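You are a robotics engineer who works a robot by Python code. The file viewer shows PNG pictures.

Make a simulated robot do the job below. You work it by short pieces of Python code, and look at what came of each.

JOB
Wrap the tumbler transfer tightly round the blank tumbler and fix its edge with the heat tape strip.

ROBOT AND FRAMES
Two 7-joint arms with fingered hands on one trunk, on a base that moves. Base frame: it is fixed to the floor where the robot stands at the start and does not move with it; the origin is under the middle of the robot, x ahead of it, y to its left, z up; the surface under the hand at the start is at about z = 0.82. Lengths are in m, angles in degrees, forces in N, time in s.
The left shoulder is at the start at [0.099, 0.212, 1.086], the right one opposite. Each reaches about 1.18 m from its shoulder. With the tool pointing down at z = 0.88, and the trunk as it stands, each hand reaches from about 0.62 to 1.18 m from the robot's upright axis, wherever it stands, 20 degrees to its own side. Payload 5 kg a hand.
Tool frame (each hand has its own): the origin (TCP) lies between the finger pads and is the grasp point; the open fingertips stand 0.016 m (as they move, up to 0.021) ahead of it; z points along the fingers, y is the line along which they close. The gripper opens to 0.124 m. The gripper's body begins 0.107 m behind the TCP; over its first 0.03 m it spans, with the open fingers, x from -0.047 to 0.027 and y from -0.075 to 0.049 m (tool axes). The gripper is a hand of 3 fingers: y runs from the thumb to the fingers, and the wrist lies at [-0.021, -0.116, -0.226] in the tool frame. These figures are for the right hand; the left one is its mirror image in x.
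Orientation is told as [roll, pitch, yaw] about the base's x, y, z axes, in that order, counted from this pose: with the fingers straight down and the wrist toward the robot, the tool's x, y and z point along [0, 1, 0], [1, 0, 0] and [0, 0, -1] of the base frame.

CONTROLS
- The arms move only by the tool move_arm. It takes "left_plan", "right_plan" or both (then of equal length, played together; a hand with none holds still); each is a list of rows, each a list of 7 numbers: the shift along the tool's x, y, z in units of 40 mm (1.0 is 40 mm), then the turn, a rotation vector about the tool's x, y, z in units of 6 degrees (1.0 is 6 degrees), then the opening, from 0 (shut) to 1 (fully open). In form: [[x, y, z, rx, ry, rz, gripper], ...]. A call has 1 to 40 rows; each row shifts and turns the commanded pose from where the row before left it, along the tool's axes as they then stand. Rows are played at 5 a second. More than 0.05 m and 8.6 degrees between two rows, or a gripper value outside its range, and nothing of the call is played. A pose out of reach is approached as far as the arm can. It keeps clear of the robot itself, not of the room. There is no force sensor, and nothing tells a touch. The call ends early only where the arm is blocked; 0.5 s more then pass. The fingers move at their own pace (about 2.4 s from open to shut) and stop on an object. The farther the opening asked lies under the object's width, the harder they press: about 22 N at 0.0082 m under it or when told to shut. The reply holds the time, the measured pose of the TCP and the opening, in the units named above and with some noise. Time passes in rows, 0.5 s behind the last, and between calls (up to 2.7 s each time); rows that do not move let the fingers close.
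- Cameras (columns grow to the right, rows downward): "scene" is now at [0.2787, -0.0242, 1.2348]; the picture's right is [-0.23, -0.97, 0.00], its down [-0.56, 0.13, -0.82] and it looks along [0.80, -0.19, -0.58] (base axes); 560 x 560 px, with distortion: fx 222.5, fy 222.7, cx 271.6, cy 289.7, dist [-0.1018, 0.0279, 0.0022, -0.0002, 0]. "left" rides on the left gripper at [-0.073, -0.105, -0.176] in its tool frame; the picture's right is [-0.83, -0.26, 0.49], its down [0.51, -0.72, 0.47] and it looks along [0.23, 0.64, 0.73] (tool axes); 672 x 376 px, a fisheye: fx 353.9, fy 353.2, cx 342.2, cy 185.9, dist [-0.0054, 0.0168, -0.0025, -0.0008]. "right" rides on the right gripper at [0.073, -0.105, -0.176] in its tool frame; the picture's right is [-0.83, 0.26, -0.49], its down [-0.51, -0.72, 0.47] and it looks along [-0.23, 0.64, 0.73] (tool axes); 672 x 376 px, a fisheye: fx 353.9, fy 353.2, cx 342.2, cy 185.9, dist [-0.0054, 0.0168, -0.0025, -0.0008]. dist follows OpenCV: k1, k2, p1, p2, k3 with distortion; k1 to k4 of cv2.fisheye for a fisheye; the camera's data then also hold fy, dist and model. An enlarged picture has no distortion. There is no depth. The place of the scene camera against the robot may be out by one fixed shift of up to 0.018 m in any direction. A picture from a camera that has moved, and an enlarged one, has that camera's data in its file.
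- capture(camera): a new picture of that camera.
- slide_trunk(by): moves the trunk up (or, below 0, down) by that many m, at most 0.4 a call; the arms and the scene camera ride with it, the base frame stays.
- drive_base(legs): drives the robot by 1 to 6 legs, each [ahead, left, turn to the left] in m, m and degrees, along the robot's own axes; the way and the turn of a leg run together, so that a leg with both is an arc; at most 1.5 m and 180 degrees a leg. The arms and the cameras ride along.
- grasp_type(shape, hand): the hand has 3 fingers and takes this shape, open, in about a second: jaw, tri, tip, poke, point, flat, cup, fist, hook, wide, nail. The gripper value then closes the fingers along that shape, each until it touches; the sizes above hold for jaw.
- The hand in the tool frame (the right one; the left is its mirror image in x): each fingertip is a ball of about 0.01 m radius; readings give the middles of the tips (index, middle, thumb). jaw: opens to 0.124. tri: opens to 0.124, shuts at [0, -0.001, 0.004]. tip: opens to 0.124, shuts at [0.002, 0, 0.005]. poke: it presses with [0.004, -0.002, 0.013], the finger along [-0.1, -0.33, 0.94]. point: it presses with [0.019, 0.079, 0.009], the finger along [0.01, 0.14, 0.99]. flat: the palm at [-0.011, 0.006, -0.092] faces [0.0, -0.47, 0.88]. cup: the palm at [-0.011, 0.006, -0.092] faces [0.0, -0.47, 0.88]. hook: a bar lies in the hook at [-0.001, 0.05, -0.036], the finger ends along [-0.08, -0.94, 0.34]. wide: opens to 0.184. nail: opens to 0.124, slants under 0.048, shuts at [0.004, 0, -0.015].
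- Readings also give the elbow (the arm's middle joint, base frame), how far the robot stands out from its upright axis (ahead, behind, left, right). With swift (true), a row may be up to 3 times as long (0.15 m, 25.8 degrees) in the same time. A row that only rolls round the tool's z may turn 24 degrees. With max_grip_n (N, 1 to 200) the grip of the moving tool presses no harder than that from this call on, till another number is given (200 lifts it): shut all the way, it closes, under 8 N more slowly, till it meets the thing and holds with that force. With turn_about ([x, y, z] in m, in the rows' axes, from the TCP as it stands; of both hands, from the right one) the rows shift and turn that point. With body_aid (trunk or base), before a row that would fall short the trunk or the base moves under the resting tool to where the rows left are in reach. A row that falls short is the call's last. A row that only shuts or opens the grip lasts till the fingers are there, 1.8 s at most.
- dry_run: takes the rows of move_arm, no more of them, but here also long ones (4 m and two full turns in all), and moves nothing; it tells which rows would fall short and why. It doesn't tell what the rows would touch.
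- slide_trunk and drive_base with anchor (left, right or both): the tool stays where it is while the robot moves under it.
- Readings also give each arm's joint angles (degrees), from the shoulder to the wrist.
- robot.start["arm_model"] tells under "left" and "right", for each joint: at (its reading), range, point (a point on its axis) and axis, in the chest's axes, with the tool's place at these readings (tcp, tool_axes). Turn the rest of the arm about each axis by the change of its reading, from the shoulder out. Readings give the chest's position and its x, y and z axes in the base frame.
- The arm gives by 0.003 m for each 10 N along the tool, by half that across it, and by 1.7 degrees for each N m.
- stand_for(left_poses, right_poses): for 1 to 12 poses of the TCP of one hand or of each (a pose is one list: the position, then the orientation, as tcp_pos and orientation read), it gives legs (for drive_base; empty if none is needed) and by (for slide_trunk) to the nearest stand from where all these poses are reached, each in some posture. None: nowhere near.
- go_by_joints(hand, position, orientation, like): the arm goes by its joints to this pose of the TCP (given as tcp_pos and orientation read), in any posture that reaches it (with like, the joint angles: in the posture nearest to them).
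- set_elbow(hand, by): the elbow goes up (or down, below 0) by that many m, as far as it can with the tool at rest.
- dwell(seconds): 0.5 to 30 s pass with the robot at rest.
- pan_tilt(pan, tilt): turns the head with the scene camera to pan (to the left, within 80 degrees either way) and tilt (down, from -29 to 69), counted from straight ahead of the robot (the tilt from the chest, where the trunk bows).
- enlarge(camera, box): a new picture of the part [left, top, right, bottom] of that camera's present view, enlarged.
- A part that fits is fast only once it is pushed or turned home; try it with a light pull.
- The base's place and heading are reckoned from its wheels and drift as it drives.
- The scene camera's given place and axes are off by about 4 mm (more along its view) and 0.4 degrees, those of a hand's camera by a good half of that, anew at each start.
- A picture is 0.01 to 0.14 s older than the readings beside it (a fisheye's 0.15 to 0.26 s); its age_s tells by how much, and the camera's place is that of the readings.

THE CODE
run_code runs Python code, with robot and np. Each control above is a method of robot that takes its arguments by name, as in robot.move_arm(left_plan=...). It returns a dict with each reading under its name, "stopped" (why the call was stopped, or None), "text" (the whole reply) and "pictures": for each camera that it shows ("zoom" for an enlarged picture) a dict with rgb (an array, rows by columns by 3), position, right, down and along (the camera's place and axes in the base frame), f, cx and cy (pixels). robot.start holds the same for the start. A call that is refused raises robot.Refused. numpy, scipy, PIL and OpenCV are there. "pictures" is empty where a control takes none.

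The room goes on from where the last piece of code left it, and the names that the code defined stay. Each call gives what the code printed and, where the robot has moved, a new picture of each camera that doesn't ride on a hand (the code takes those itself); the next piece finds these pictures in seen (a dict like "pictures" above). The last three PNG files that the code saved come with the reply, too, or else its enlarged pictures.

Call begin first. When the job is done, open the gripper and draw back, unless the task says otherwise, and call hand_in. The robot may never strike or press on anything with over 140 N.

Request:
begin()

```text
The code runs in /workdir/runs/start0.
clock: 0.0
left_tcp_pos: [0.8431, 0.1874, 1.1574]
left_orientation: [0.0, 0.0, 0.0]
left_finger_gap: 0.1236
left_shape: jaw
left_fingertips: [[-0.009, 0.0713, 0.0039], [0.0157, 0.0704, 0.0055], [-0.0005, -0.0721, 0.0021]]
left_joint angles: [118.3, 29.8, -37.5, 91.4, 49.6, -111.4, 35.5]
left_elbow: [0.5244, 0.4322, 1.0587]
right_tcp_pos: [0.6637, -0.4604, 1.0748]
right_orientation: [0.0, 0.0, 0.0]
right_finger_gap: 0.1238
right_shape: jaw
right_fingertips: [[0.0089, 0.0713, 0.0043], [-0.0155, 0.0725, 0.0047], [-0.0001, -0.0721, 0.0016]]
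right_joint angles: [33.2, 110.5, 16.2, 113.4, -84.7, 60.8, -148.0]
right_elbow: [0.1416, -0.6575, 1.263]
trunk travel left (down, up): [-0.275, 0.288]
robot x, y, heading: [-0.002, 0.0027, -0.1]
stands out: [0.938, 0.297, 0.526, 0.748]
chest position: [0.0828, -0.0002, 1.0982]
chest axes: [[0.8074, 0.0, -0.59], [0.0, 1.0, 0.0], [0.59, 0.0, 0.8074]]
head pan, tilt: [-13.4, 35.2]
at 0 s; pictures: scene
```

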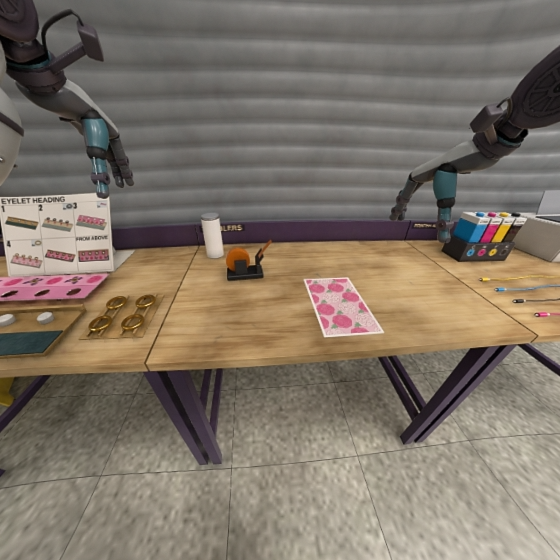

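```python
from PIL import Image
import cv2
print(robot.start.keys())
s=robot.start['pictures']['scene']
print({k:v for k,v in s.items() if k!='rgb'})
r=robot.enlarge(camera='scene',box=[180,195,290,305])
Image.fromarray(r['pictures']['zoom']['rgb']).save('a.png')
print(r['text'])
r=robot.enlarge(camera='scene',box=[285,250,400,365])
Image.fromarray(r['pictures']['zoom']['rgb']).save('b.png')
r=robot.enlarge(camera='scene',box=[160,170,420,430])
Image.fromarray(r['pictures']['zoom']['rgb']).save('c.png')
print(robot.start['arm_model'])
```

```text
dict_keys(['stopped', 'text', 'clock', 'left_tcp_pos', 'left_orientation', 'left_finger_gap', 'left_shape', 'left_fingertips', 'left_joint angles', 'left_elbow', 'right_tcp_pos', 'right_orientation', 'right_finger_gap', 'right_shape', 'right_fingertips', 'right_joint angles', 'right_elbow', 'trunk travel left (down, up)', 'robot x, y, heading', 'stands out', 'chest position', 'chest axes', 'head pan, tilt', 'pictures', 'arm_model'])
{'position': array([ 0.2787, -0.0242,  1.2348]), 'right': array([-0.2326, -0.9726,  0.    ]), 'down': array([-0.5601,  0.1339, -0.8175]), 'along': array([ 0.7951, -0.1901, -0.5759]), 'f': 222.5, 'cx': 271.6, 'cy': 289.7, 'fy': 222.7, 'dist': array([-0.1018,  0.0279,  0.0022, -0.0002,  0.    ]), 'model': 'radial', 'age_s': 0.045}
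4.92 times; it has an f, cx and cy of its own
{'left': {'at': [118.32, 29.78, -37.49, 91.44, 49.64, -111.4, 35.49], 'range': [[-66.0, 170.0], [-23.0, 147.0], [-147.0, 147.0], [2.0, 144.0], [-164.0, 164.0], [-115.0, 115.0], [-172.0, 172.0]], 'point': [[0.02, 0.1279, 0.0], [0.02, 0.2117, 0.0], [0.1297, 0.283, 0.0591], [0.3816, 0.4303, 0.2272], [0.3906, 0.3713, 0.3602], [0.3517, 0.209, 0.6099], [0.4043, 0.209, 0.5939]], 'axis': [[0.0, -1.0, 0.0], [-0.4744, 0.0, 0.8803], [-0.7641, -0.4966, -0.4118], [0.6356, -0.6887, -0.3488], [0.1296, 0.5406, -0.8313], [-0.1683, -0.8142, -0.5557], [-0.9571, 0.0001, 0.2898]], 'slides': [False, False, False, False, False, False, False], 'tcp': [0.5782, 0.1876, 0.4961], 'tool_axes': [[0.0001, 1.0, 0.0001], [0.8074, -0.0001, 0.59], [0.59, 0.0, -0.8074]]}, 'right': {'at': [33.25, 110.47, 16.19, 113.42, -84.69, 60.78, -148.05], 'range': [[-66.0, 170.0], [-23.0, 147.0], [-147.0, 147.0], [2.0, 144.0], [-164.0, 164.0], [-115.0, 115.0], [-172.0, 172.0]], 'point': [[0.02, -0.128, 0.0], [0.02, -0.2117, 0.0], [-0.0075, -0.3462, 0.042], [-0.048, -0.6564, 0.1667], [0.0514, -0.6206, 0.2671], [0.2561, -0.4819, 0.4375], [0.3088, -0.4819, 0.4215]], 'axis': [[0.0, -1.0, 0.0], [-0.8363, 0.0, -0.5483], [-0.1918, -0.9369, 0.2925], [-0.7265, 0.3359, 0.5995], [0.6818, 0.4619, 0.5673], [-0.1532, 0.8485, -0.5066], [0.9571, 0.0, -0.2896]], 'slides': [False, False, False, False, False, False, False], 'tcp': [0.4827, -0.4606, 0.3237], 'tool_axes': [[0.0, 1.0, -0.0001], [0.8073, 0.0, 0.5901], [0.5901, -0.0001, -0.8073]]}}
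at 0 s; pictures: a.png, b.png, c.png
```

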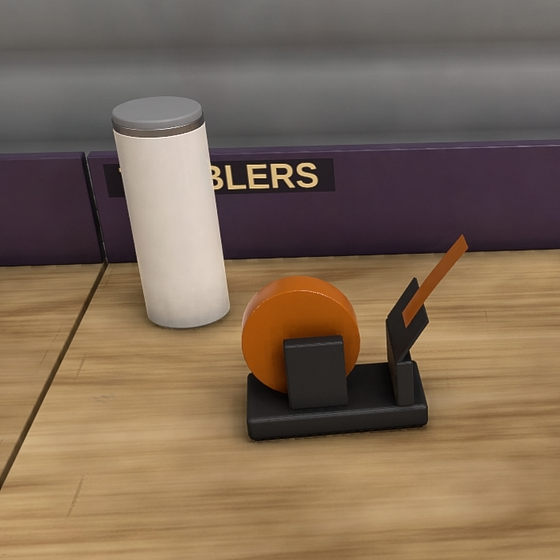

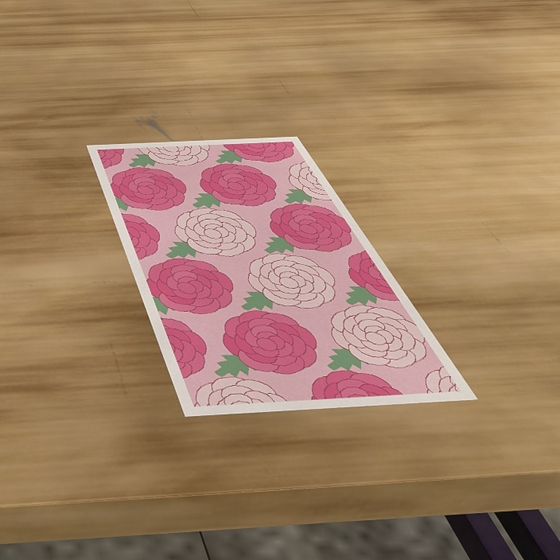

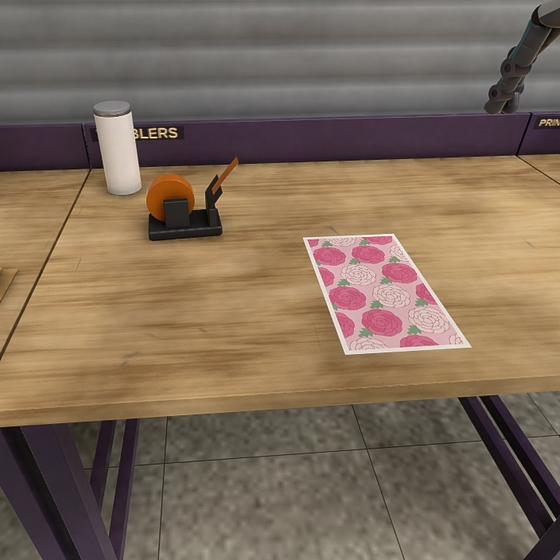

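```python
from scipy.spatial.transform import Rotation as Rot
np.set_printoptions(precision=4,suppress=True)
def ray(p,u,v):
    m=p.get('model')
    K=np.array([[p['f'],0,p['cx']],[0,p.get('fy',p['f']),p['cy']],[0,0,1.]])
    pt=np.array([[[u,v]]],float)
    if p.get('dist') is None or m is None or m=='none':
        x,y=(u-p['cx'])/p['f'],(v-p['cy'])/p.get('fy',p['f'])
    elif 'fish' in m:
        x,y=cv2.fisheye.undistortPoints(pt,K,np.array(p['dist'],float).reshape(4,1))[0,0]
    else:
        x,y=cv2.undistortPointsIter(pt,K,np.array(p['dist'],float),None,None,(3,100,1e-9))[0,0]
    d=np.array(p['right'])*x+np.array(p['down'])*y+np.array(p['along'])
    return np.array(p['position']),d/np.linalg.norm(d)
def onz(p,u,v,z=0.82):
    o,d=ray(p,u,v); return o+d*(z-o[2])/d[2]
def proj(p,X):
    X=np.atleast_2d(X)-np.array(p['position'])
    c=np.stack([X@p['right'],X@p['down'],X@p['along']],1)
    K=np.array([[p['f'],0,p['cx']],[0,p.get('fy',p['f']),p['cy']],[0,0,1.]])
    m=p.get('model')
    if p.get('dist') is None or m is None:
        return np.stack([K[0,0]*c[:,0]/c[:,2]+K[0,2],K[1,1]*c[:,1]/c[:,2]+K[1,2]],1)
    if 'fish' in m:
        return cv2.fisheye.projectPoints(c[None].astype(float),np.zeros(3),np.zeros(3),K,np.array(p['dist'],float).reshape(4,1))[0][0]
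    return cv2.projectPoints(c.astype(float),np.zeros(3),np.zeros(3),K,np.array(p['dist'],float))[0][:,0]
def tri(rays):
    A=np.zeros((3,3));b=np.zeros(3)
    for o,d in rays:
        M=np.eye(3)-np.outer(d,d);A+=M;b+=M@o
    X=np.linalg.solve(A,b)
    return X,[np.linalg.norm((np.eye(3)-np.outer(d,d))@(X-o)) for o,d in rays]
def cap(c,fn=None):
    p=robot.capture(camera=c)['pictures'][c]
    if fn: Image.fromarray(p['rgb']).save(fn)
    return p
def zoom(c,box,fn=None):
    p=robot.enlarge(camera=c,box=[int(b) for b in box])['pictures']['zoom']
    if fn: Image.fromarray(p['rgb']).save(fn)
    return p
zA=zoom('scene',[180,195,290,305]); zB=zoom('scene',[285,250,400,365])
print({k:v for k,v in zA.items() if k!='rgb'})
C=[onz(zB,*q) for q in [(87,145),(297,137),(477,399),(185,416)]]
print(np.array(C)); print([np.linalg.norm(C[i]-C[(i+1)%4]) for i in range(4)])
print('tumbler',onz(zA,146,312),onz(zA,230,309),onz(zA,190,328))
print('disp',onz(zA,249,441),onz(zA,428,426))
for q in [(146,371),(540,341),(199,247),(408,240)]: print(onz(s,*q))
L0=cap('left','a.png');R0=cap('right','b.png')
print({k:v for k,v in L0.items() if k!='rgb'})
```

```text
{'position': array([ 0.2787, -0.0242,  1.2348]), 'right': array([-0.2326, -0.9726,  0.    ]), 'down': array([-0.5601,  0.1339, -0.8175]), 'along': array([ 0.7951, -0.1901, -0.5759]), 'f': 1094.6, 'cx': 467.5, 'cy': 483.8, 'age_s': 0.045}
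[[ 0.8876 -0.2844  0.82  ]
 [ 0.8613 -0.4429  0.82  ]
 [ 0.595  -0.4014  0.82  ]
 [ 0.6205 -0.2417  0.82  ]]
[np.float64(0.1606274366869748), np.float64(0.2694969533190507), np.float64(0.16175106369624911), np.float64(0.2704479665807331)]
tumbler [1.1603 0.0449 0.82  ] [ 1.1496 -0.0246  0.82  ] [1.1216 0.0096 0.82  ]
disp [ 0.9371 -0.0251  0.82  ] [ 0.9274 -0.1504  0.82  ]
[0.6154 0.1786 0.82  ]
[ 0.4629 -0.7954  0.82  ]
[1.2561 0.0814 0.82  ]
[ 1.1173 -0.9351  0.82  ]
{'position': array([0.7389, 0.1144, 1.3342]), 'right': array([-0.2625, -0.8299, -0.4923]), 'down': array([-0.7218,  0.5076, -0.4707]), 'along': array([ 0.6405,  0.2318, -0.7322]), 'f': 353.9, 'cx': 342.2, 'cy': 185.9, 'fy': 353.2, 'dist': array([-0.0054,  0.0168, -0.0025, -0.0008]), 'model': 'fisheye', 'age_s': 0.255}
at 0 s; pictures: a.png, b.png
```

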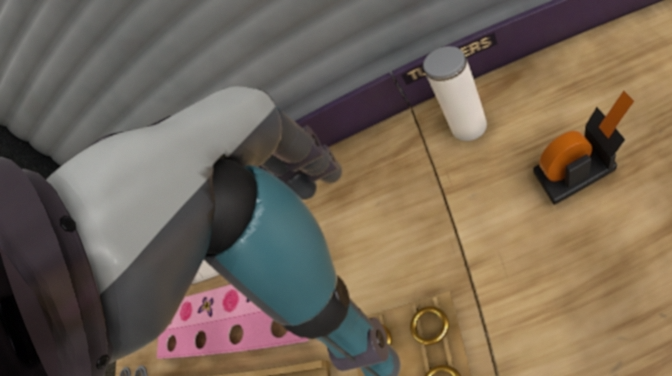

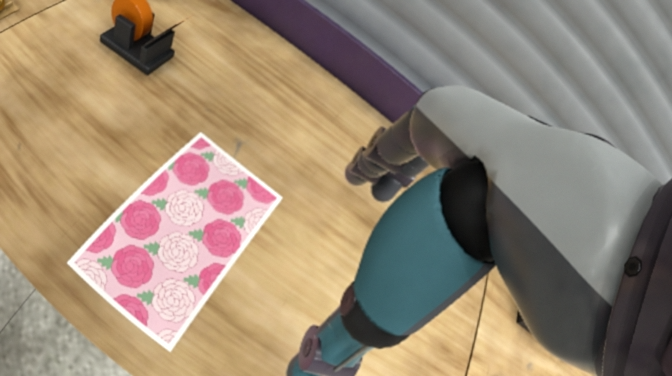

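```python
zL=zoom('left',[400,30,520,150],'a.png')
zL2=zoom('left',[520,80,650,210],'b.png')
zR=zoom('right',[90,0,200,100],'c.png')
for q in [(200,132.5),(282.5,198.5),(170,351),(67.5,263)]: print(onz(R0,*q))
for qs,qr in zip([(87,145),(297,137),(477,399),(185,416)],[(200,132.5),(282.5,198.5),(170,351),(67.5,263)]):
    print(tri([ray(zB,*qs),ray(R0,*qr)]))
print(zL['rgb'].shape,zR['rgb'].shape)
```

```text
[ 0.8803 -0.2845  0.82  ]
[ 0.8547 -0.4433  0.82  ]
[ 0.5897 -0.3986  0.82  ]
[ 0.6152 -0.2424  0.82  ]
(array([ 0.8812, -0.2835,  0.822 ]), [np.float64(0.0023035983880482147), np.float64(0.0023035983880484974)])
(array([ 0.8562, -0.4419,  0.8214]), [np.float64(0.00244527099651201), np.float64(0.0024452709965119323)])
(array([ 0.5903, -0.3977,  0.8248]), [np.float64(0.0012139867153369845), np.float64(0.0012139867153370776)])
(array([ 0.6166, -0.2416,  0.8221]), [np.float64(0.0021955993416913253), np.float64(0.002195599341691591)])
(672, 672, 3) (672, 672, 3)
at 0 s; pictures: a.png, b.png, c.png
```

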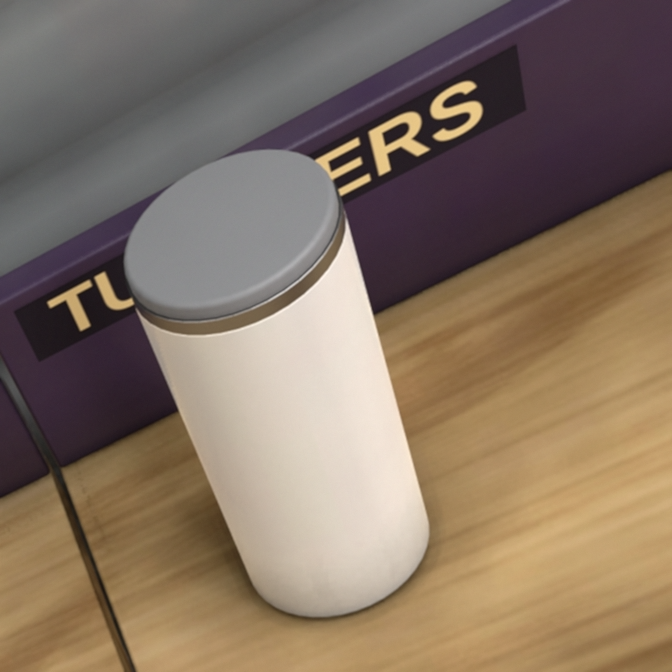

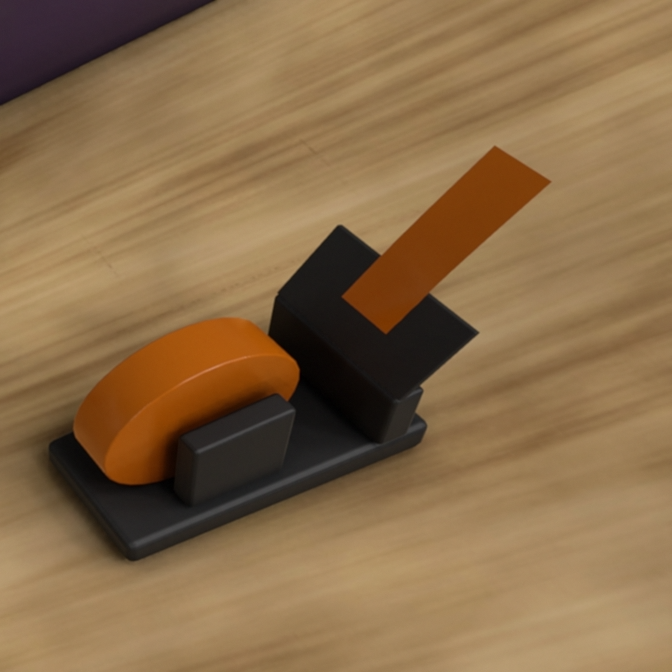

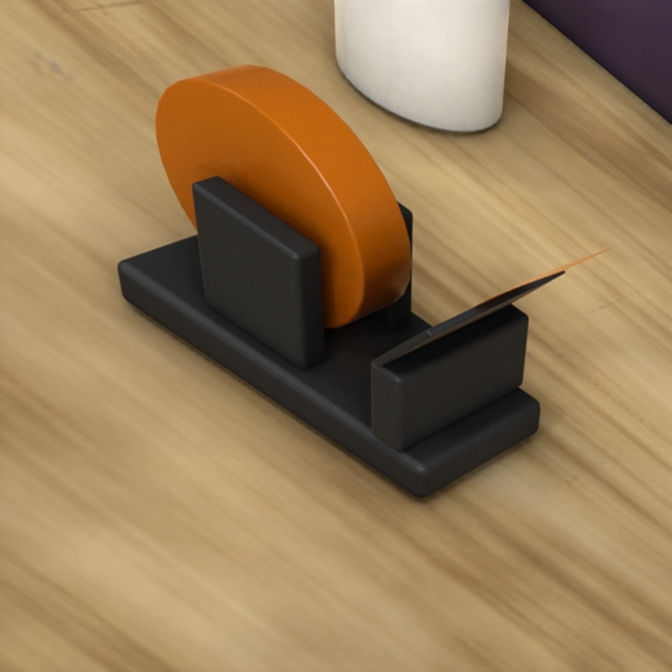

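```python
names=['tip far','tip near','root near','root far']
for n,a,b in zip(names,[(463,234),(468,249),(407,327),(402,311)],[(495,146),(551,182),(387,334),(342,297)]):
    print(n,tri([ray(zA,*a),ray(zL2,*b)]))
print('tip far 3',tri([ray(zA,463,234),ray(zL2,495,146),ray(zR,611,248)]))
print('plate',tri([ray(zA,415,277),ray(zL2,341,225),ray(zR,565,271)]),tri([ray(zA,429,319),ray(zL2,479,332)]))
print('lid centre',tri([ray(zA,157,109),ray(zL,232,230)]))
for q in [(249,575),(429,535),(330,618)]: print(onz(zL,*q))
for q in [(335,50),(505,105),(440,132)]: print(onz(zR,*q))
for q in [(133,561),(427,437),(50,462)]: print('base',onz(zL2,*q))
for q in [(121,297),(424,498),(540,428)]: print('base',onz(zR,*q))
```

```text
tip far (array([ 0.964 , -0.1836,  0.9448]), [np.float64(0.0017900871411293186), np.float64(0.0017900871411294648)])
tip near (array([ 0.9411, -0.1818,  0.9439]), [np.float64(0.0014361162605969959), np.float64(0.0014361162605970273)])
root near (array([ 0.9439, -0.1395,  0.8903]), [np.float64(0.0015095314118532218), np.float64(0.001509531411853172)])
root far (array([ 0.9671, -0.1404,  0.8912]), [np.float64(0.0014125015636454162), np.float64(0.0014125015636453687)])
tip far 3 (array([ 0.9657, -0.1853,  0.9423]), [np.float64(0.00277231883531837), np.float64(0.0016912873951497045), np.float64(0.0018242573367858149)])
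plate (array([ 0.9909, -0.1568,  0.9024]), [np.float64(0.0030995816366791457), np.float64(0.0011561411257895048), np.float64(0.0025480679338692855)]) (array([ 0.9206, -0.1501,  0.9063]), [np.float64(0.0017587756596441485), np.float64(0.0017587756596439891)])
lid centre (array([1.1401, 0.0083, 0.9928]), [np.float64(0.00022971818461557794), np.float64(0.00022971818461543664)])
[1.1613 0.0401 0.82  ]
[ 1.1326 -0.0206  0.82  ]
[1.1224 0.026  0.82  ]
[1.1306 0.0345 0.82  ]
[ 1.1717 -0.0222  0.82  ]
[ 1.1237 -0.0211  0.82  ]
base [ 0.9338 -0.0285  0.82  ]
base [ 0.9248 -0.1523  0.82  ]
base [ 0.9987 -0.0314  0.82  ]
base [ 0.9298 -0.0282  0.82  ]
base [ 0.9223 -0.151   0.82  ]
base [ 0.9906 -0.1559  0.82  ]
at 0 s; pictures: none, as the robot has not moved
```

```python
R0M=np.array([[0,1,0],[1,0,0],[0,0,-1.]]).T
def ori2R(o): return Rot.from_euler('xyz',o,degrees=True).as_matrix()@R0M
def R2ori(R): return Rot.from_matrix(R@R0M.T).as_euler('xyz',degrees=True)
ST=dict(robot.start)
def upd(r):
    for k,v in r.items():
        if k not in('pictures',): ST[k]=v
    return r
def pose(h): return np.array(ST[h+'_tcp_pos'],float),ori2R(ST[h+'_orientation'])
CMD={h:pose(h) for h in('left','right')}
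GR={'left':1.0,'right':1.0}
def show():
    for h in('left','right'):
        print(h,ST[h+'_tcp_pos'],ST[h+'_orientation'],'gap',ST[h+'_finger_gap'],'q',ST[h+'_joint angles'])
    print('stopped',ST.get('stopped'),'clock',ST['clock'])
def interp(p0,R0,p1,R1,n):
    rv=Rot.from_matrix(R0.T@R1).as_rotvec()
    return [(p0+(p1-p0)*k/n,R0@Rot.from_rotvec(rv*k/n).as_matrix()) for k in range(1,n+1)]
def nsteps(p0,R0,p1,R1,dp=0.03,da=7):
    return max(1,int(np.ceil(np.linalg.norm(p1-p0)/dp)),int(np.ceil(np.degrees(Rot.from_matrix(R0.T@R1).magnitude())/da)))
def rows_of(start,poses,grips):
    p,R=start;out=[]
    for (p1,R1),g in zip(poses,grips):
        out.append([float(x) for x in list(R.T@(p1-p)/0.04)+list(np.degrees(Rot.from_matrix(R.T@R1).as_rotvec())/6)+[g]])
        p,R=p1,R1
    return out
print([m for m in dir(robot) if not m.startswith('_')])
zoom('scene',[0,20,200,220],'a.png');zoom('scene',[370,50,560,260],'b.png')
r=robot.dry_run(right_plan=[[0,0,0,0,0,0,1]]);print(r)
```

```text
['Refused', 'start']
{'stopped': None, 'text': 'every row is in reach\nright fingertips at the last pose, as now bent (base frame): [[0.735, -0.452, 1.071], [0.736, -0.477, 1.07], [0.592, -0.461, 1.073]]', 'every row is in reach': '', 'right fingertips at the last pose, as now bent (base frame)': [[0.735, -0.452, 1.071], [0.736, -0.477, 1.07], [0.592, -0.461, 1.073]], 'pictures': {}}
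at 0 s; pictures: scene, a.png, b.png
```

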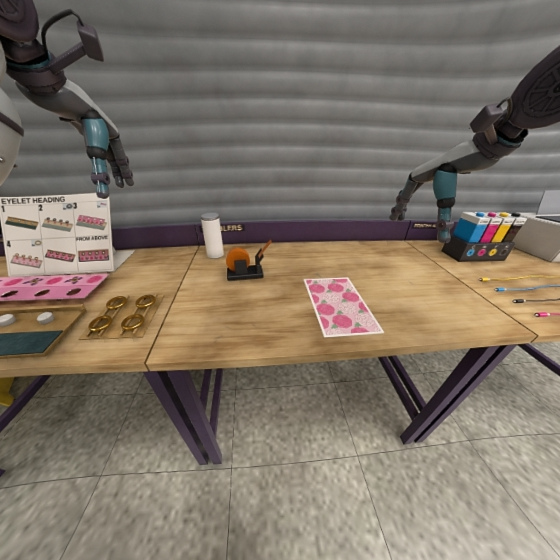

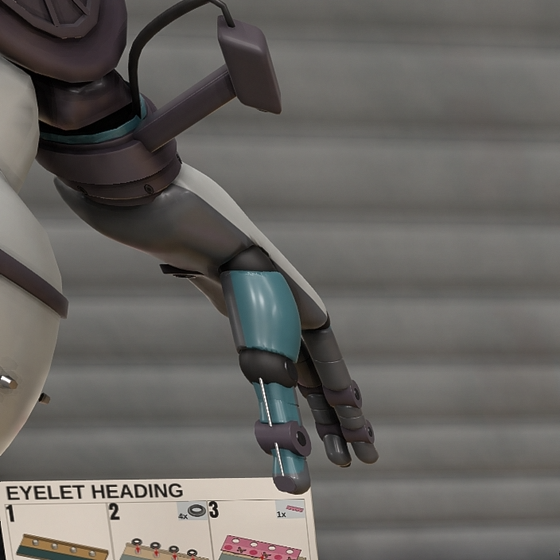

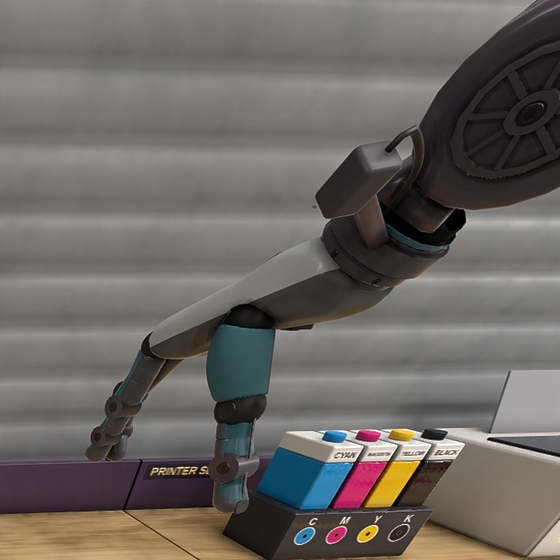

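```python
def sync(h): CMD[h]=pose(h)
def play(paths,grips=None,dry=False,**kw):
    # paths: {hand:[(p,R),...]}; grips {hand: value or list}
    grips=grips or {}
    n=max(len(v) for v in paths.values())
    P={h:list(v)+[v[-1]]*(n-len(v)) for h,v in paths.items()}
    G={}
    for h in P:
        g=grips.get(h,GR[h]); g=[g]*n if np.isscalar(g) else list(g)+[g[-1]]*(n-len(g)); G[h]=[float(x) for x in g]
    if dry:
        r=robot.dry_run(**{h+'_plan':rows_of(CMD[h],P[h][:40],G[h][:40]) for h in P}); print(r['text']); return r
    for i in range(0,n,40):
        r=robot.move_arm(**{h+'_plan':rows_of(CMD[h],P[h][i:i+40],G[h][i:i+40]) for h in P},**kw); upd(r)
        for h in P: CMD[h]=P[h][min(i+39,n-1)]; GR[h]=G[h][min(i+39,n-1)]
        if r['stopped']:
            print('STOPPED',r['stopped']); print(r['text'])
            for h in P: sync(h)
            return r
    for h in P:
        p,R=pose(h); e=p-CMD[h][0]; a=np.degrees(Rot.from_matrix(R@CMD[h][1].T).as_rotvec())
        print(' ',h,'at',p,np.round(R2ori(R),1),'err mm',np.round(e*1000,1),'deg',np.round(a,1),'gap',ST[h+'_finger_gap'])
    return r
def path_to(start,wps,dp=0.03,da=7):
    out=[];p,R=start
    for p1,R1 in wps:
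        p1=np.array(p1,float)
        if R1 is None: R1=R
        elif np.shape(R1)==(3,): R1=ori2R(R1)
        out+=interp(p,R,p1,R1,nsteps(p,R,p1,R1,dp,da)); p,R=p1,R1
    return out
def go(h,p,o=None,g=None,dp=0.03,da=7,dry=False,**kw):
    return play({h:path_to(CMD[h],[(p,o)],dp,da)},{} if g is None else {h:g},dry=dry,**kw)
def grip(h,g,n=1,**kw): return play({h:[CMD[h]]*n},{h:g},**kw)
def check(h,wps):
    ps=[(np.array(p,float),ori2R(o) if np.shape(o)==(3,) else o) for p,o in wps]
    r=robot.dry_run(**{h+'_plan':rows_of(CMD[h],ps,[GR[h]]*len(ps))}); print(r['text'])
check('right',[([0.75,-0.2,1.05],[0,0,70])])
r=go('right',[0.75,-0.2,1.05],[0,0,70]); print(r['text']); print(r['pictures'].keys())
```

```text
right hand would fall short: row 1 (row 1: joint 1, 7 at its end (1 is at the shoulder); short by 0.141 m and 37.0 degrees; another posture of the arm reaches the last pose; with body_aid the robot looks for a place from which the rows are in reach)
right fingertips at the last pose, as now bent (base frame): [[0.766, -0.13, 1.046], [0.789, -0.138, 1.045], [0.725, -0.268, 1.048]]
  right at [ 0.7039 -0.3323  1.0655] [-0.1  0.2 33.3] err mm [ -46.1 -132.3   15.5] deg [ -0.2   0.  -36.7] gap 0.1237
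clock: 6.0
left_tcp_pos: [0.8427, 0.1874, 1.1577]
left_orientation: [0.0, 0.0, 0.0]
left_finger_gap: 0.1237
left_shape: jaw
left_fingertips: [[-0.009, 0.0713, 0.0039], [0.0158, 0.0718, 0.0056], [-0.0005, -0.0721, 0.0021]]
left_joint angles: [118.5, 29.8, -37.6, 91.4, 49.8, -111.4, 35.6]
left_elbow: [0.5264, 0.4286, 1.0564]
right_tcp_pos: [0.7039, -0.3323, 1.0655]
right_orientation: [-0.1, 0.2, 33.3]
right_finger_gap: 0.1237
right_shape: jaw
right_fingertips: [[0.0089, 0.0713, 0.0043], [-0.0155, 0.0725, 0.0047], [-0.0001, -0.0721, 0.0016]]
right_joint angles: [-66.0, 113.6, 132.0, 108.8, -89.7, 84.1, -172.4]
right_elbow: [0.3151, -0.6399, 1.0635]
right hand out of reach, approached as far as the arm can: row 6 (row 6: joint 1, 7 at its end (1 is at the shoulder); short by 0.016 m and 5.0 degrees)
right joints allow a turn about the tool's z of: [360.0, 0.0]
trunk travel left (down, up): [-0.275, 0.288]
robot x, y, heading: [-0.002, 0.0027, -0.1]
stands out: [0.938, 0.297, 0.527, 0.731]
chest position: [0.0829, 0.0006, 1.0972]
chest axes: [[0.807, 0.0, -0.5905], [0.0, 1.0, 0.0], [0.5905, 0.0, 0.807]]
head pan, tilt: [-13.4, 35.2]
dict_keys([])
at 6 s; pictures: scene
```

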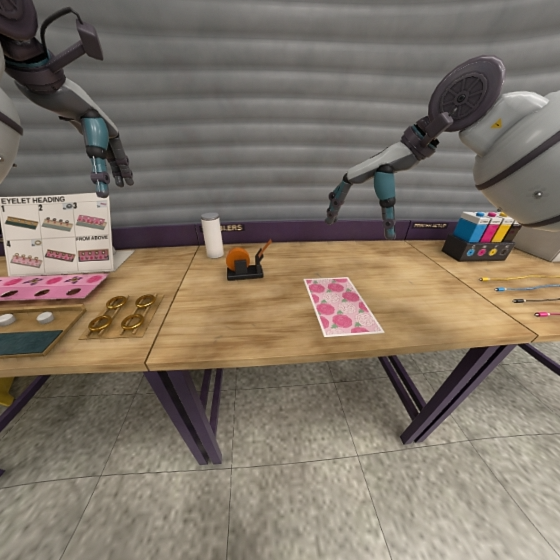

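```python
sync('right')
AM=robot.start['arm_model']
from scipy.optimize import least_squares
def chest():
    return np.array(ST['chest position']),np.array(ST['chest axes']).T
def rod(a,t):
    K=np.array([[0,-a[2],a[1]],[a[2],0,-a[0]],[-a[1],a[0],0]]);return np.eye(3)+np.sin(t)*K+(1-np.cos(t))*K@K
AMN={h:dict(at=np.array(AM[h]['at']),rng=np.array(AM[h]['range']),pt=np.array(AM[h]['point']),ax=np.array([np.array(a)/np.linalg.norm(a) for a in AM[h]['axis']]),tcp=np.array(AM[h]['tcp']),R=Rot.from_matrix(np.array(AM[h]['tool_axes']).T).as_matrix()) for h in AM}
def fk(h,q,ch=None,full=False):
    m=AMN[h];t,R=ch or chest();t=t.copy();pts=[];axs=[]
    for i in range(7):
        pts.append(R@m['pt'][i]+t);axs.append(R@m['ax'][i])
        Ri=rod(m['ax'][i],np.radians(q[i]-m['at'][i]))
        t=t+R@(m['pt'][i]-Ri@m['pt'][i]);R=R@Ri
    p=R@m['tcp']+t;Rt=R@m['R']
    return (p,Rt,np.array(pts),np.array(axs)) if full else (p,Rt)
for h in AM:
    p,R,pts,_=fk(h,ST[h+'_joint angles'],full=True);print(p,R2ori(R),'\n',pts)
def ik(h,p,R,q0,ch=None,it=100,margin=3):
    m=AMN[h];q=np.array(q0,float);lo=m['rng'][:,0]+margin;hi=m['rng'][:,1]-margin;q=np.clip(q,lo,hi)
    for k in range(it):
        pp,RR,pts,axs=fk(h,q,ch,True)
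        e=np.r_[p-pp,0.3*Rot.from_matrix(R@RR.T).as_rotvec()]
        if np.linalg.norm(e)<2e-4: break
        J=np.r_[np.cross(axs,pp-pts).T,0.3*axs.T]
        dq=J.T@np.linalg.solve(J@J.T+1e-4*np.eye(6),e)
        bl=((q<=lo)&(dq<0))|((q>=hi)&(dq>0))
        if bl.any():
            J[:,bl]=0;dq=J.T@np.linalg.solve(J@J.T+1e-4*np.eye(6),e)
        dq=np.degrees(dq);dq*=min(1,15/max(np.abs(dq).max(),1e-9))
        q=np.clip(q+dq,lo,hi)
    return q,np.linalg.norm(e)
def sols(h,p,o,n=60,ch=None,seed=0):
    R=ori2R(o) if np.shape(o)==(3,) else o
    rg=np.random.default_rng(seed);m=AMN[h];out=[]
    for i in range(n):
        q,e=ik(h,np.array(p,float),R,rg.uniform(m['rng'][:,0],m['rng'][:,1]),ch)
        if e<1e-3:
            mg=min((q-m['rng'][:,0]).min(),(m['rng'][:,1]-q).min())
            if all(np.abs(q-x[1]).max()>20 for x in out): out.append((mg,q,fk(h,q,ch,True)[2][3]))
    out.sort(key=lambda x:-x[0]);return out
for x in sols('right',[0.85,-0.3,0.9],[0,0,-9]): print(round(x[0]),np.round(x[1]),x[2])
zoom('scene',[310,50,560,300],'a.png');zoom('scene',[315,140,425,250],'b.png')
```

```text
[0.8421 0.1878 1.1575] [-0.0423  0.0254 -0.0054] 
 [[0.099  0.1285 1.0854]
 [0.099  0.2123 1.0854]
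 [0.2225 0.2836 1.0687]
 [0.5251 0.431  1.0565]
 [0.6107 0.3719 1.1586]
 [0.7265 0.2093 1.383 ]
 [0.7595 0.2093 1.3391]]
[ 0.7043 -0.3305  1.0659] [-0.0222  0.0635 33.3256] 
 [[ 0.099  -0.1274  1.0854]
 [ 0.099  -0.2111  1.0854]
 [ 0.1552 -0.3427  1.0732]
 [ 0.3152 -0.6388  1.0632]
 [ 0.428  -0.585   1.1383]
 [ 0.6194 -0.4117  1.2916]
 [ 0.6471 -0.3935  1.2475]]
34 [112.  54. -66. 101.  55. -81.  52.] [ 0.4009 -0.5788  1.0236]
30 [ 140.   56. -104.  101.   65.  -66.   61.] [ 0.392  -0.5857  1.1486]
29 [ 103.   51.  -53.  101. -130.   86. -132.] [ 0.4062 -0.5632  0.9766]
20 [ 92.  43. -35. 101.  41. -95.  40.] [ 0.417  -0.5208  0.9033]
18 [ -24.  129.   55.  101. -109.   56. -114.] [ 0.39   -0.5661  1.2251]
8 [  82.   23.  -10.  101.   20. -107.   20.] [ 0.4419 -0.3922  0.8029]
7 [  83.   26.  -13.  101. -157.  105. -158.] [ 0.4387 -0.4114  0.8121]
6 [  88.  -17.   28.  101.  -27. -103.  -25.] [ 0.4842 -0.0903  0.8262]
5 [  -8.  142.   27.  101.  -99.   37. -108.] [ 0.3935 -0.4922  1.3392]
4 [ 166.   45. -141.  101. -103.   46. -111.] [ 0.3906 -0.5331  1.289 ]
3 [-63. 125. 107. 101.  57. -78.  54.] [ 0.3985 -0.5842  1.0496]
3 [ 90. -20.  32. 101. 149. 102. 151.] [ 0.4867 -0.0675  0.8419]
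3 [ 167.   44. -144.  101.   77.  -45.   70.] [ 0.3911 -0.5262  1.2989]
3 [ -7. 144.  25. 101.  83. -35.  73.] [ 0.3945 -0.4802  1.3508]
at 6 s; pictures: a.png, b.png
```

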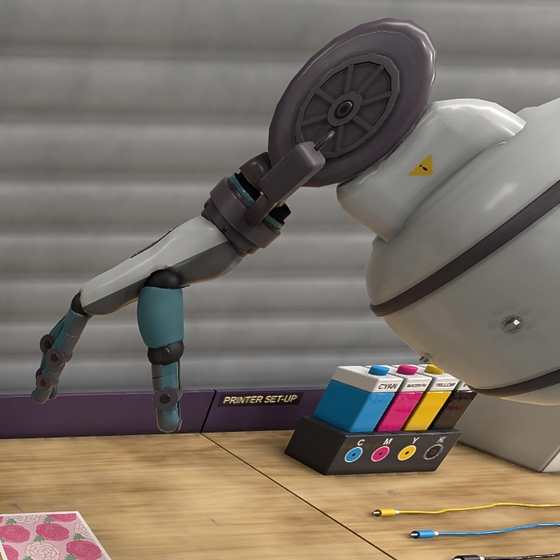

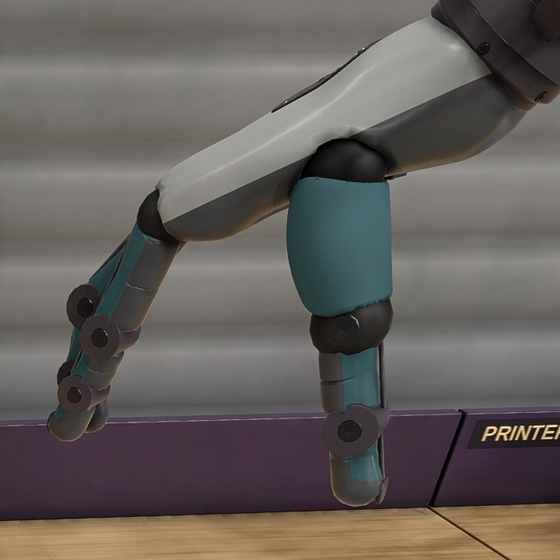

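```python
def play(paths,grips=None,dry=False,force=False,quiet=False,**kw):
    grips=grips or {}
    n=max(len(v) for v in paths.values())
    P={h:list(v)+[v[-1]]*(n-len(v)) for h,v in paths.items()}
    G={}
    for h in P:
        g=grips.get(h,GR[h]); g=[g]*n if np.isscalar(g) else list(g)+[g[-1]]*(n-len(g)); G[h]=[float(x) for x in g]
    for i in range(0,n,40):
        a={h+'_plan':rows_of(CMD[h],P[h][i:i+40],G[h][i:i+40]) for h in P}
        if not force:
            d=robot.dry_run(**a)
            if dry: print(d['text']); return d
            if 'fall short' in d['text']: raise RuntimeError('not played: '+d['text'])
        r=robot.move_arm(**a,**kw); upd(r)
        for h in P: CMD[h]=P[h][min(i+39,n-1)]; GR[h]=G[h][min(i+39,n-1)]
        if r['stopped'] or 'out of reach' in r['text']:
            print(r['text'])
            for h in P: sync(h)
            raise RuntimeError('STOPPED '+str(r['stopped']))
    if not quiet:
      for h in P:
        p,R=pose(h); e=p-CMD[h][0]; a=np.degrees(Rot.from_matrix(R@CMD[h][1].T).as_rotvec())
        print(' ',h,'at',p,np.round(R2ori(R),1),'err mm',np.round(e*1000,1),'deg',np.round(a,1),'gap',ST[h+'_finger_gap'],'elbow',ST[h+'_elbow'],'q',ST[h+'_joint angles'])
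    return r
print('card',onz(s,115,270),onz(s,10,277), 'ink',onz(s,458,261),onz(s,505,259))
T0=np.array([1.146,0.008,0.906])
for psi in (20,35,50):
    o=[-62,0,psi];R=ori2R(o)
    print(psi,'wrist',T0+R@[0.021,-0.116,-0.226])
    check('left',[(T0-R[:,2]*0.10+[0,0,0.1],o),(T0-R[:,2]*0.10,o),(T0,o)])
    q,e=ik('left',T0,R,ST['left_joint angles']);print(np.round(q),e,fk('left',q,full=True)[2][3])
```

```text
card [1.1266 0.405  0.82  ] [1.1809 0.8194 0.82  ] ink [ 0.8762 -0.996   0.82  ] [ 0.8451 -1.2502  0.82  ]
20 wrist [0.9654 0.1651 0.9936]
every row is in reach
left fingertips at the last pose, as now bent (base frame): [[1.215, 0.025, 0.912], [1.212, 0.036, 0.89], [1.078, -0.018, 0.905]]
[ 99.   6. -22.  47.  47. -42.  48.] 3.042330313443153e-06 [0.5401 0.2454 0.8996]
35 wrist [0.9309 0.113  0.9936]
every row is in reach
left fingertips at the last pose, as now bent (base frame): [[1.208, 0.043, 0.912], [1.202, 0.052, 0.889], [1.087, -0.035, 0.905]]
[ 95.   5. -26.  57.  20. -43.  80.] 6.02028965774756e-05 [0.5259 0.2414 0.8684]
50 wrist [0.911  0.0537 0.9936]
every row is in reach
left fingertips at the last pose, as now bent (base frame): [[1.197, 0.058, 0.912], [1.189, 0.065, 0.89], [1.1, -0.048, 0.905]]
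[ 95.   3. -30.  60.  -3. -50. 104.] 0.00010005925353833595 [0.523  0.2213 0.861 ]
at 6 s; pictures: scene
```

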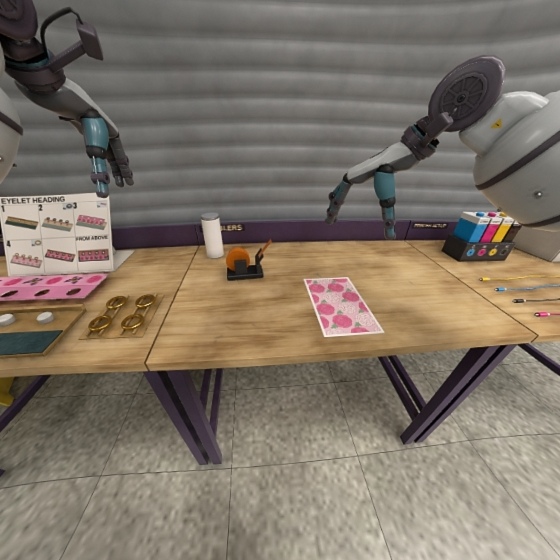

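```python
r=upd(robot.slide_trunk(by=0.15));print(r['text'])
sync('left');sync('right')
```

```text
clock: 8.5
left_tcp_pos: [0.8441, 0.1868, 1.3057]
left_orientation: [0.2, 0.0, 0.0]
left_finger_gap: 0.1237
left_shape: jaw
left_fingertips: [[-0.009, 0.0713, 0.0039], [0.0158, 0.0718, 0.0056], [-0.0005, -0.0721, 0.0021]]
left_joint angles: [107.2, 22.2, -28.2, 86.6, 38.2, -114.9, 26.9]
left_elbow: [0.5194, 0.3773, 1.1764]
right_tcp_pos: [0.6842, -0.3334, 1.2747]
right_orientation: [-3.3, -5.1, 33.0]
right_finger_gap: 0.1237
right_shape: jaw
right_fingertips: [[0.0089, 0.0713, 0.0043], [-0.0155, 0.0725, 0.0047], [-0.0001, -0.0721, 0.0016]]
right_joint angles: [-66.3, 113.4, 129.5, 108.1, -89.5, 83.2, -172.4]
right_elbow: [0.2884, -0.6388, 1.2351]
trunk travel left (down, up): [-0.425, 0.138]
robot x, y, heading: [-0.002, 0.0027, -0.1]
stands out: [0.939, 0.261, 0.467, 0.731]
chest position: [0.0578, 0.0001, 1.2386]
chest axes: [[0.8833, 0.0001, -0.4689], [-0.0001, 1.0, 0.0], [0.4689, 0.0001, 0.8833]]
head pan, tilt: [-13.4, 35.2]
the right hand was carried 0.02 m aside
at 8 s; pictures: scene
```

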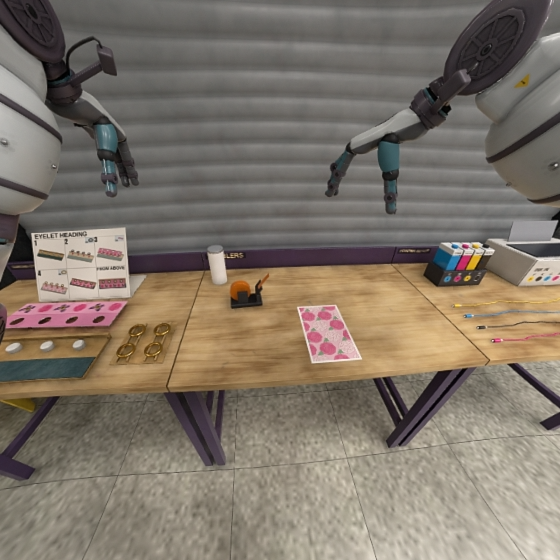

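```python
try:
    r=upd(robot.go_by_joints(hand='right',position=[0.78,-0.45,1.2],orientation=[0,0,0],like=[115,50,-66,101,55,-85,52]));sync('right');show();print(ST['right_elbow'])
except robot.Refused as e: print(e)
o=[-62,0,35];R=ori2R(o)
go('left',T0-R[:,2]*0.12+[0,0,0.13],o)
p=cap('left','a.png')
```

```text
left [0.8418, 0.1869, 1.3084] [0.2, 0.0, 0.0] gap 0.1237 q [109.2, 21.9, -28.2, 85.9, 38.5, -115.5, 26.8]
right [0.7814, -0.4508, 1.1995] [0.2, 0.2, 0.1] gap 0.1237 q [-0.7, 123.8, 30.8, 94.7, 103.1, -50.8, 26.9]
stopped None clock 19.5
[0.2395, -0.5988, 1.4504]
  left at [1.0852 0.0955 1.0931] [-62.    0.2  35. ] err mm [-0.   0.7  0.8] deg [-0.1  0.2  0. ] gap 0.1237 elbow [0.4816, 0.2982, 0.9907] q [83.8, 12.1, -20.5, 69.6, 25.0, -51.8, 74.6]
at 23 s; pictures: scene, a.png
```

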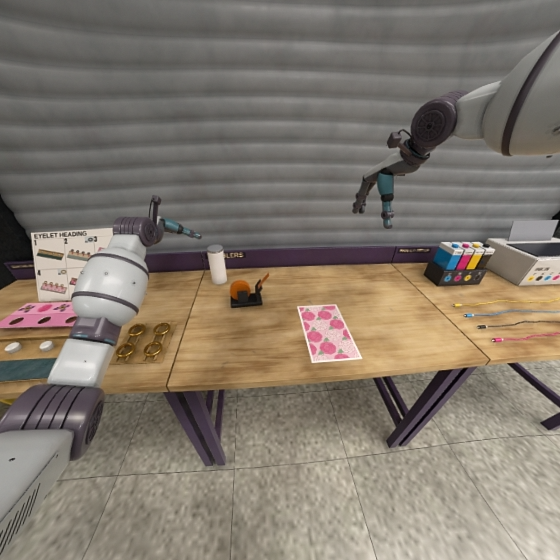

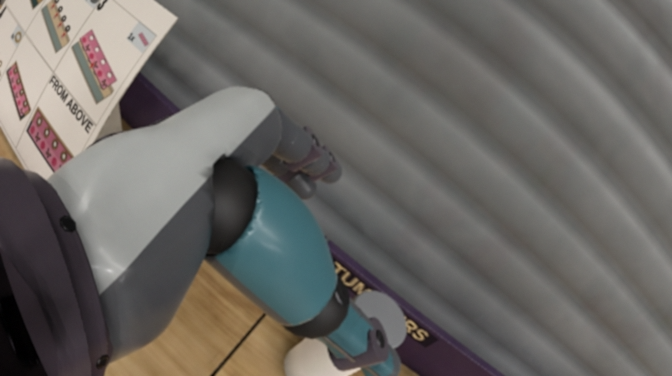

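```python
r=upd(robot.set_elbow(hand='left',by=0.17));print(ST['left_elbow'],ST['left_joint angles'])
go('left',T0-R[:,2]*0.11,o)
p=cap('left','a.png');pL1=p
pc=proj(p,[[1.146,0.008,0.82],[1.146,0.008,0.992]]);print(pc)
zS=zoom('scene',[150,215,260,325],'b.png')
```

```text
[0.4935, 0.4375, 1.1641] [108.6, 32.0, -78.9, 69.4, 40.8, -32.9, 115.8]
  left at [1.0889 0.0917 0.9609] [-61.9   0.   34.9] err mm [-1.4  4.1  3.3] deg [ 0.1  0.1 -0.1] gap 0.1237 elbow [0.4904, 0.4136, 1.0924] q [99.2, 28.9, -77.5, 63.8, 29.1, -25.6, 121.6]
[[353.5723 337.7303]
 [473.2499 243.7899]]
at 26 s; pictures: scene, a.png, b.png
```

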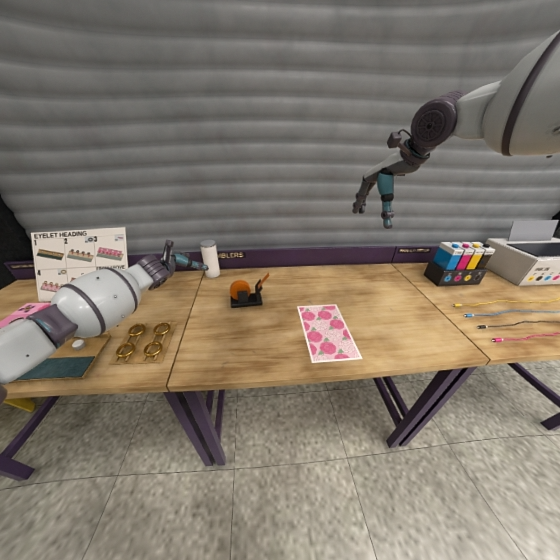

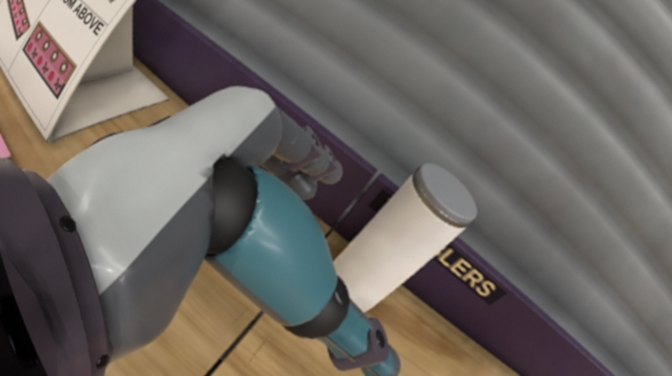

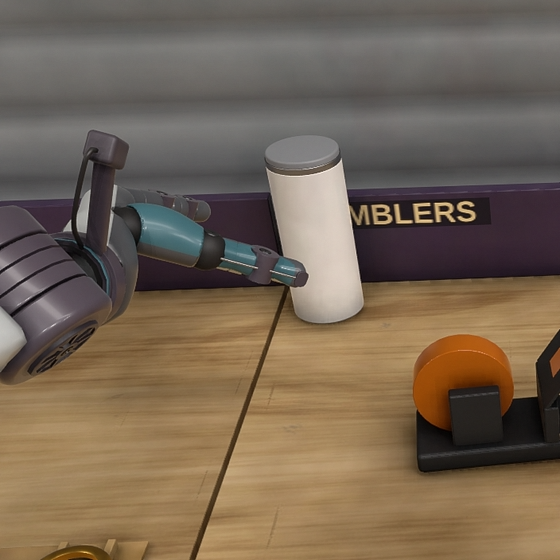

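```python
print(ST['text'])
print('lid',tri([ray(zS,302,150),ray(pL1,447,191)]))
print(onz(zS,302,150,0.992),onz(pL1,447,191,0.992),onz(zS,330,323))
sc=seen['scene'];print({k:v for k,v in sc.items() if k!='rgb'})
print('old place in this picture',proj(sc,[[1.146,0.008,0.82],[1.146,0.008,0.992]]))
r=upd(robot.dwell(seconds=1));show()
zS=zoom('scene',[150,215,260,325],'b.png');p=cap('left','a.png');cap('right','c.png');
```

```text
clock: 26.3
left_tcp_pos: [1.0889, 0.0917, 0.9609]
left_orientation: [-61.9, 0.0, 34.9]
left_finger_gap: 0.1237
left_shape: jaw
left_fingertips: [[-0.009, 0.0713, 0.0039], [0.0158, 0.0718, 0.0056], [-0.0005, -0.0721, 0.0021]]
left_joint angles: [99.2, 28.9, -77.5, 63.8, 29.1, -25.6, 121.6]
left_elbow: [0.4904, 0.4136, 1.0924]
right_tcp_pos: [0.7819, -0.4506, 1.1996]
right_orientation: [0.2, 0.2, 0.1]
right_finger_gap: 0.1237
right_shape: jaw
right_fingertips: [[0.0089, 0.0713, 0.0043], [-0.0155, 0.0725, 0.0047], [-0.0001, -0.0721, 0.0016]]
right_joint angles: [-1.6, 123.8, 30.3, 95.0, 102.7, -49.9, 27.2]
right_elbow: [0.2396, -0.5989, 1.4558]
left joints allow a turn about the tool's z of: [80.0, -90.0]
trunk travel left (down, up): [-0.422, 0.142]
robot x, y, heading: [-0.0019, 0.0027, -0.1]
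stands out: [1.167, 0.263, 0.501, 0.691]
chest position: [0.0579, 0.0008, 1.2353]
chest axes: [[0.8817, 0.0, -0.4719], [-0.0001, 1.0, -0.0001], [0.4719, 0.0001, 0.8817]]
head pan, tilt: [-13.4, 35.2]
lid (array([1.1879, 0.0379, 0.9972]), [np.float64(0.0020946821861491135), np.float64(0.002094682186149341)])
[1.2061 0.0388 0.992 ] [1.1943 0.0354 0.992 ] [1.1848 0.0401 0.82  ]
{'position': array([ 0.2404, -0.0241,  1.3857]), 'right': array([-0.2326, -0.9726,  0.    ]), 'down': array([-0.5599,  0.1339, -0.8176]), 'along': array([ 0.7952, -0.1901, -0.5757]), 'f': 222.5, 'cx': 271.6, 'cy': 289.7, 'fy': 222.7, 'dist': array([-0.1018,  0.0279,  0.0022, -0.0002,  0.    ]), 'model': 'radial', 'age_s': 0.019}
old place in this picture [[220.1306 281.1587]
 [215.0134 247.4021]]
left [1.0885, 0.0913, 0.9609] [-61.9, 0.2, 35.1] gap 0.1237 q [99.2, 28.9, -77.5, 63.9, 29.0, -25.7, 121.7]
right [0.7816, -0.4507, 1.1994] [0.2, 0.2, 0.1] gap 0.1237 q [-1.7, 123.8, 30.3, 95.0, 102.7, -49.8, 27.2]
stopped None clock 27.4
at 27 s; pictures: scene, b.png, a.png, c.png
```

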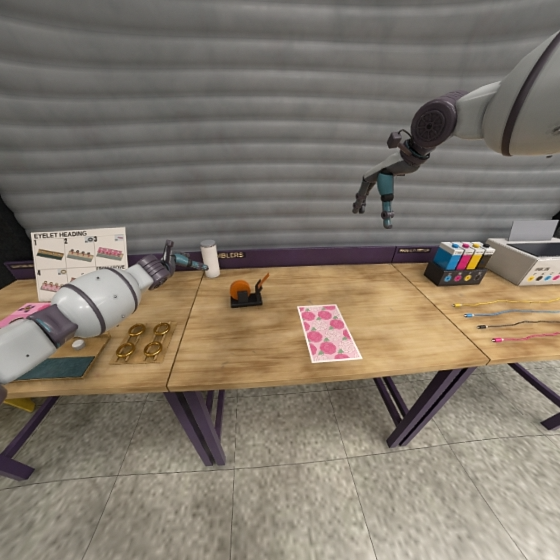

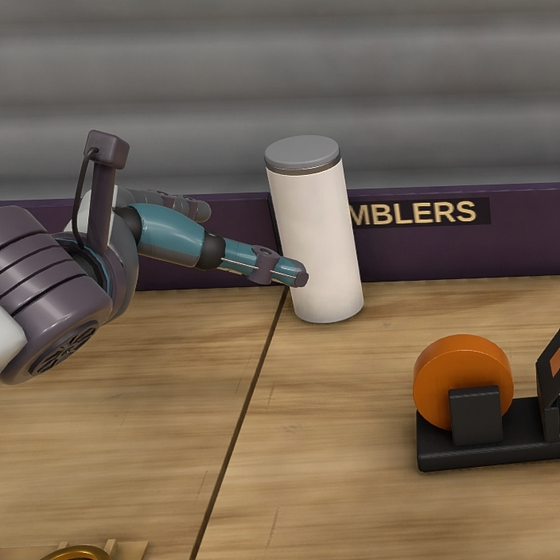

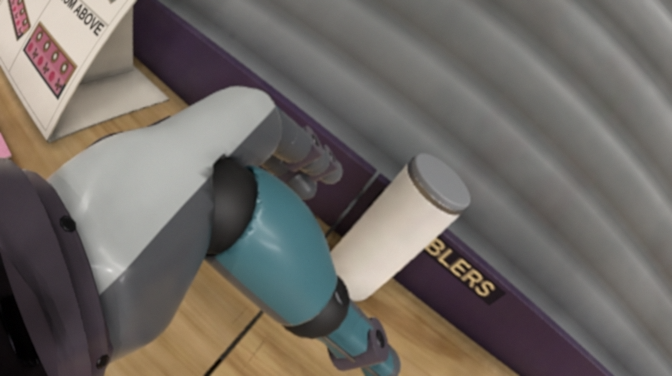

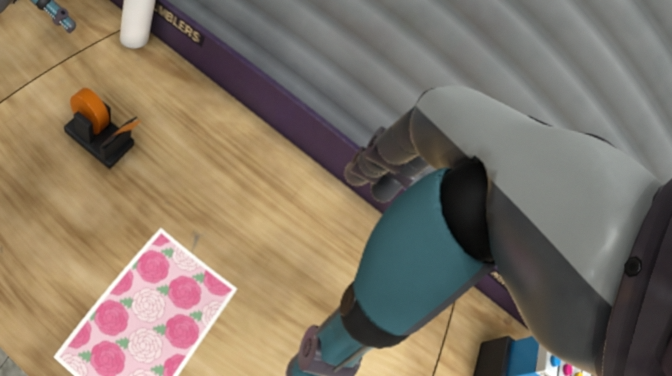

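```python
zL=zoom('left',[320,140,490,310],'a.png')
zR=zoom('right',[90,0,220,100],'b.png');print(zR['rgb'].shape)
```

```text
(672, 672, 3)
at 27 s; pictures: a.png, b.png
```

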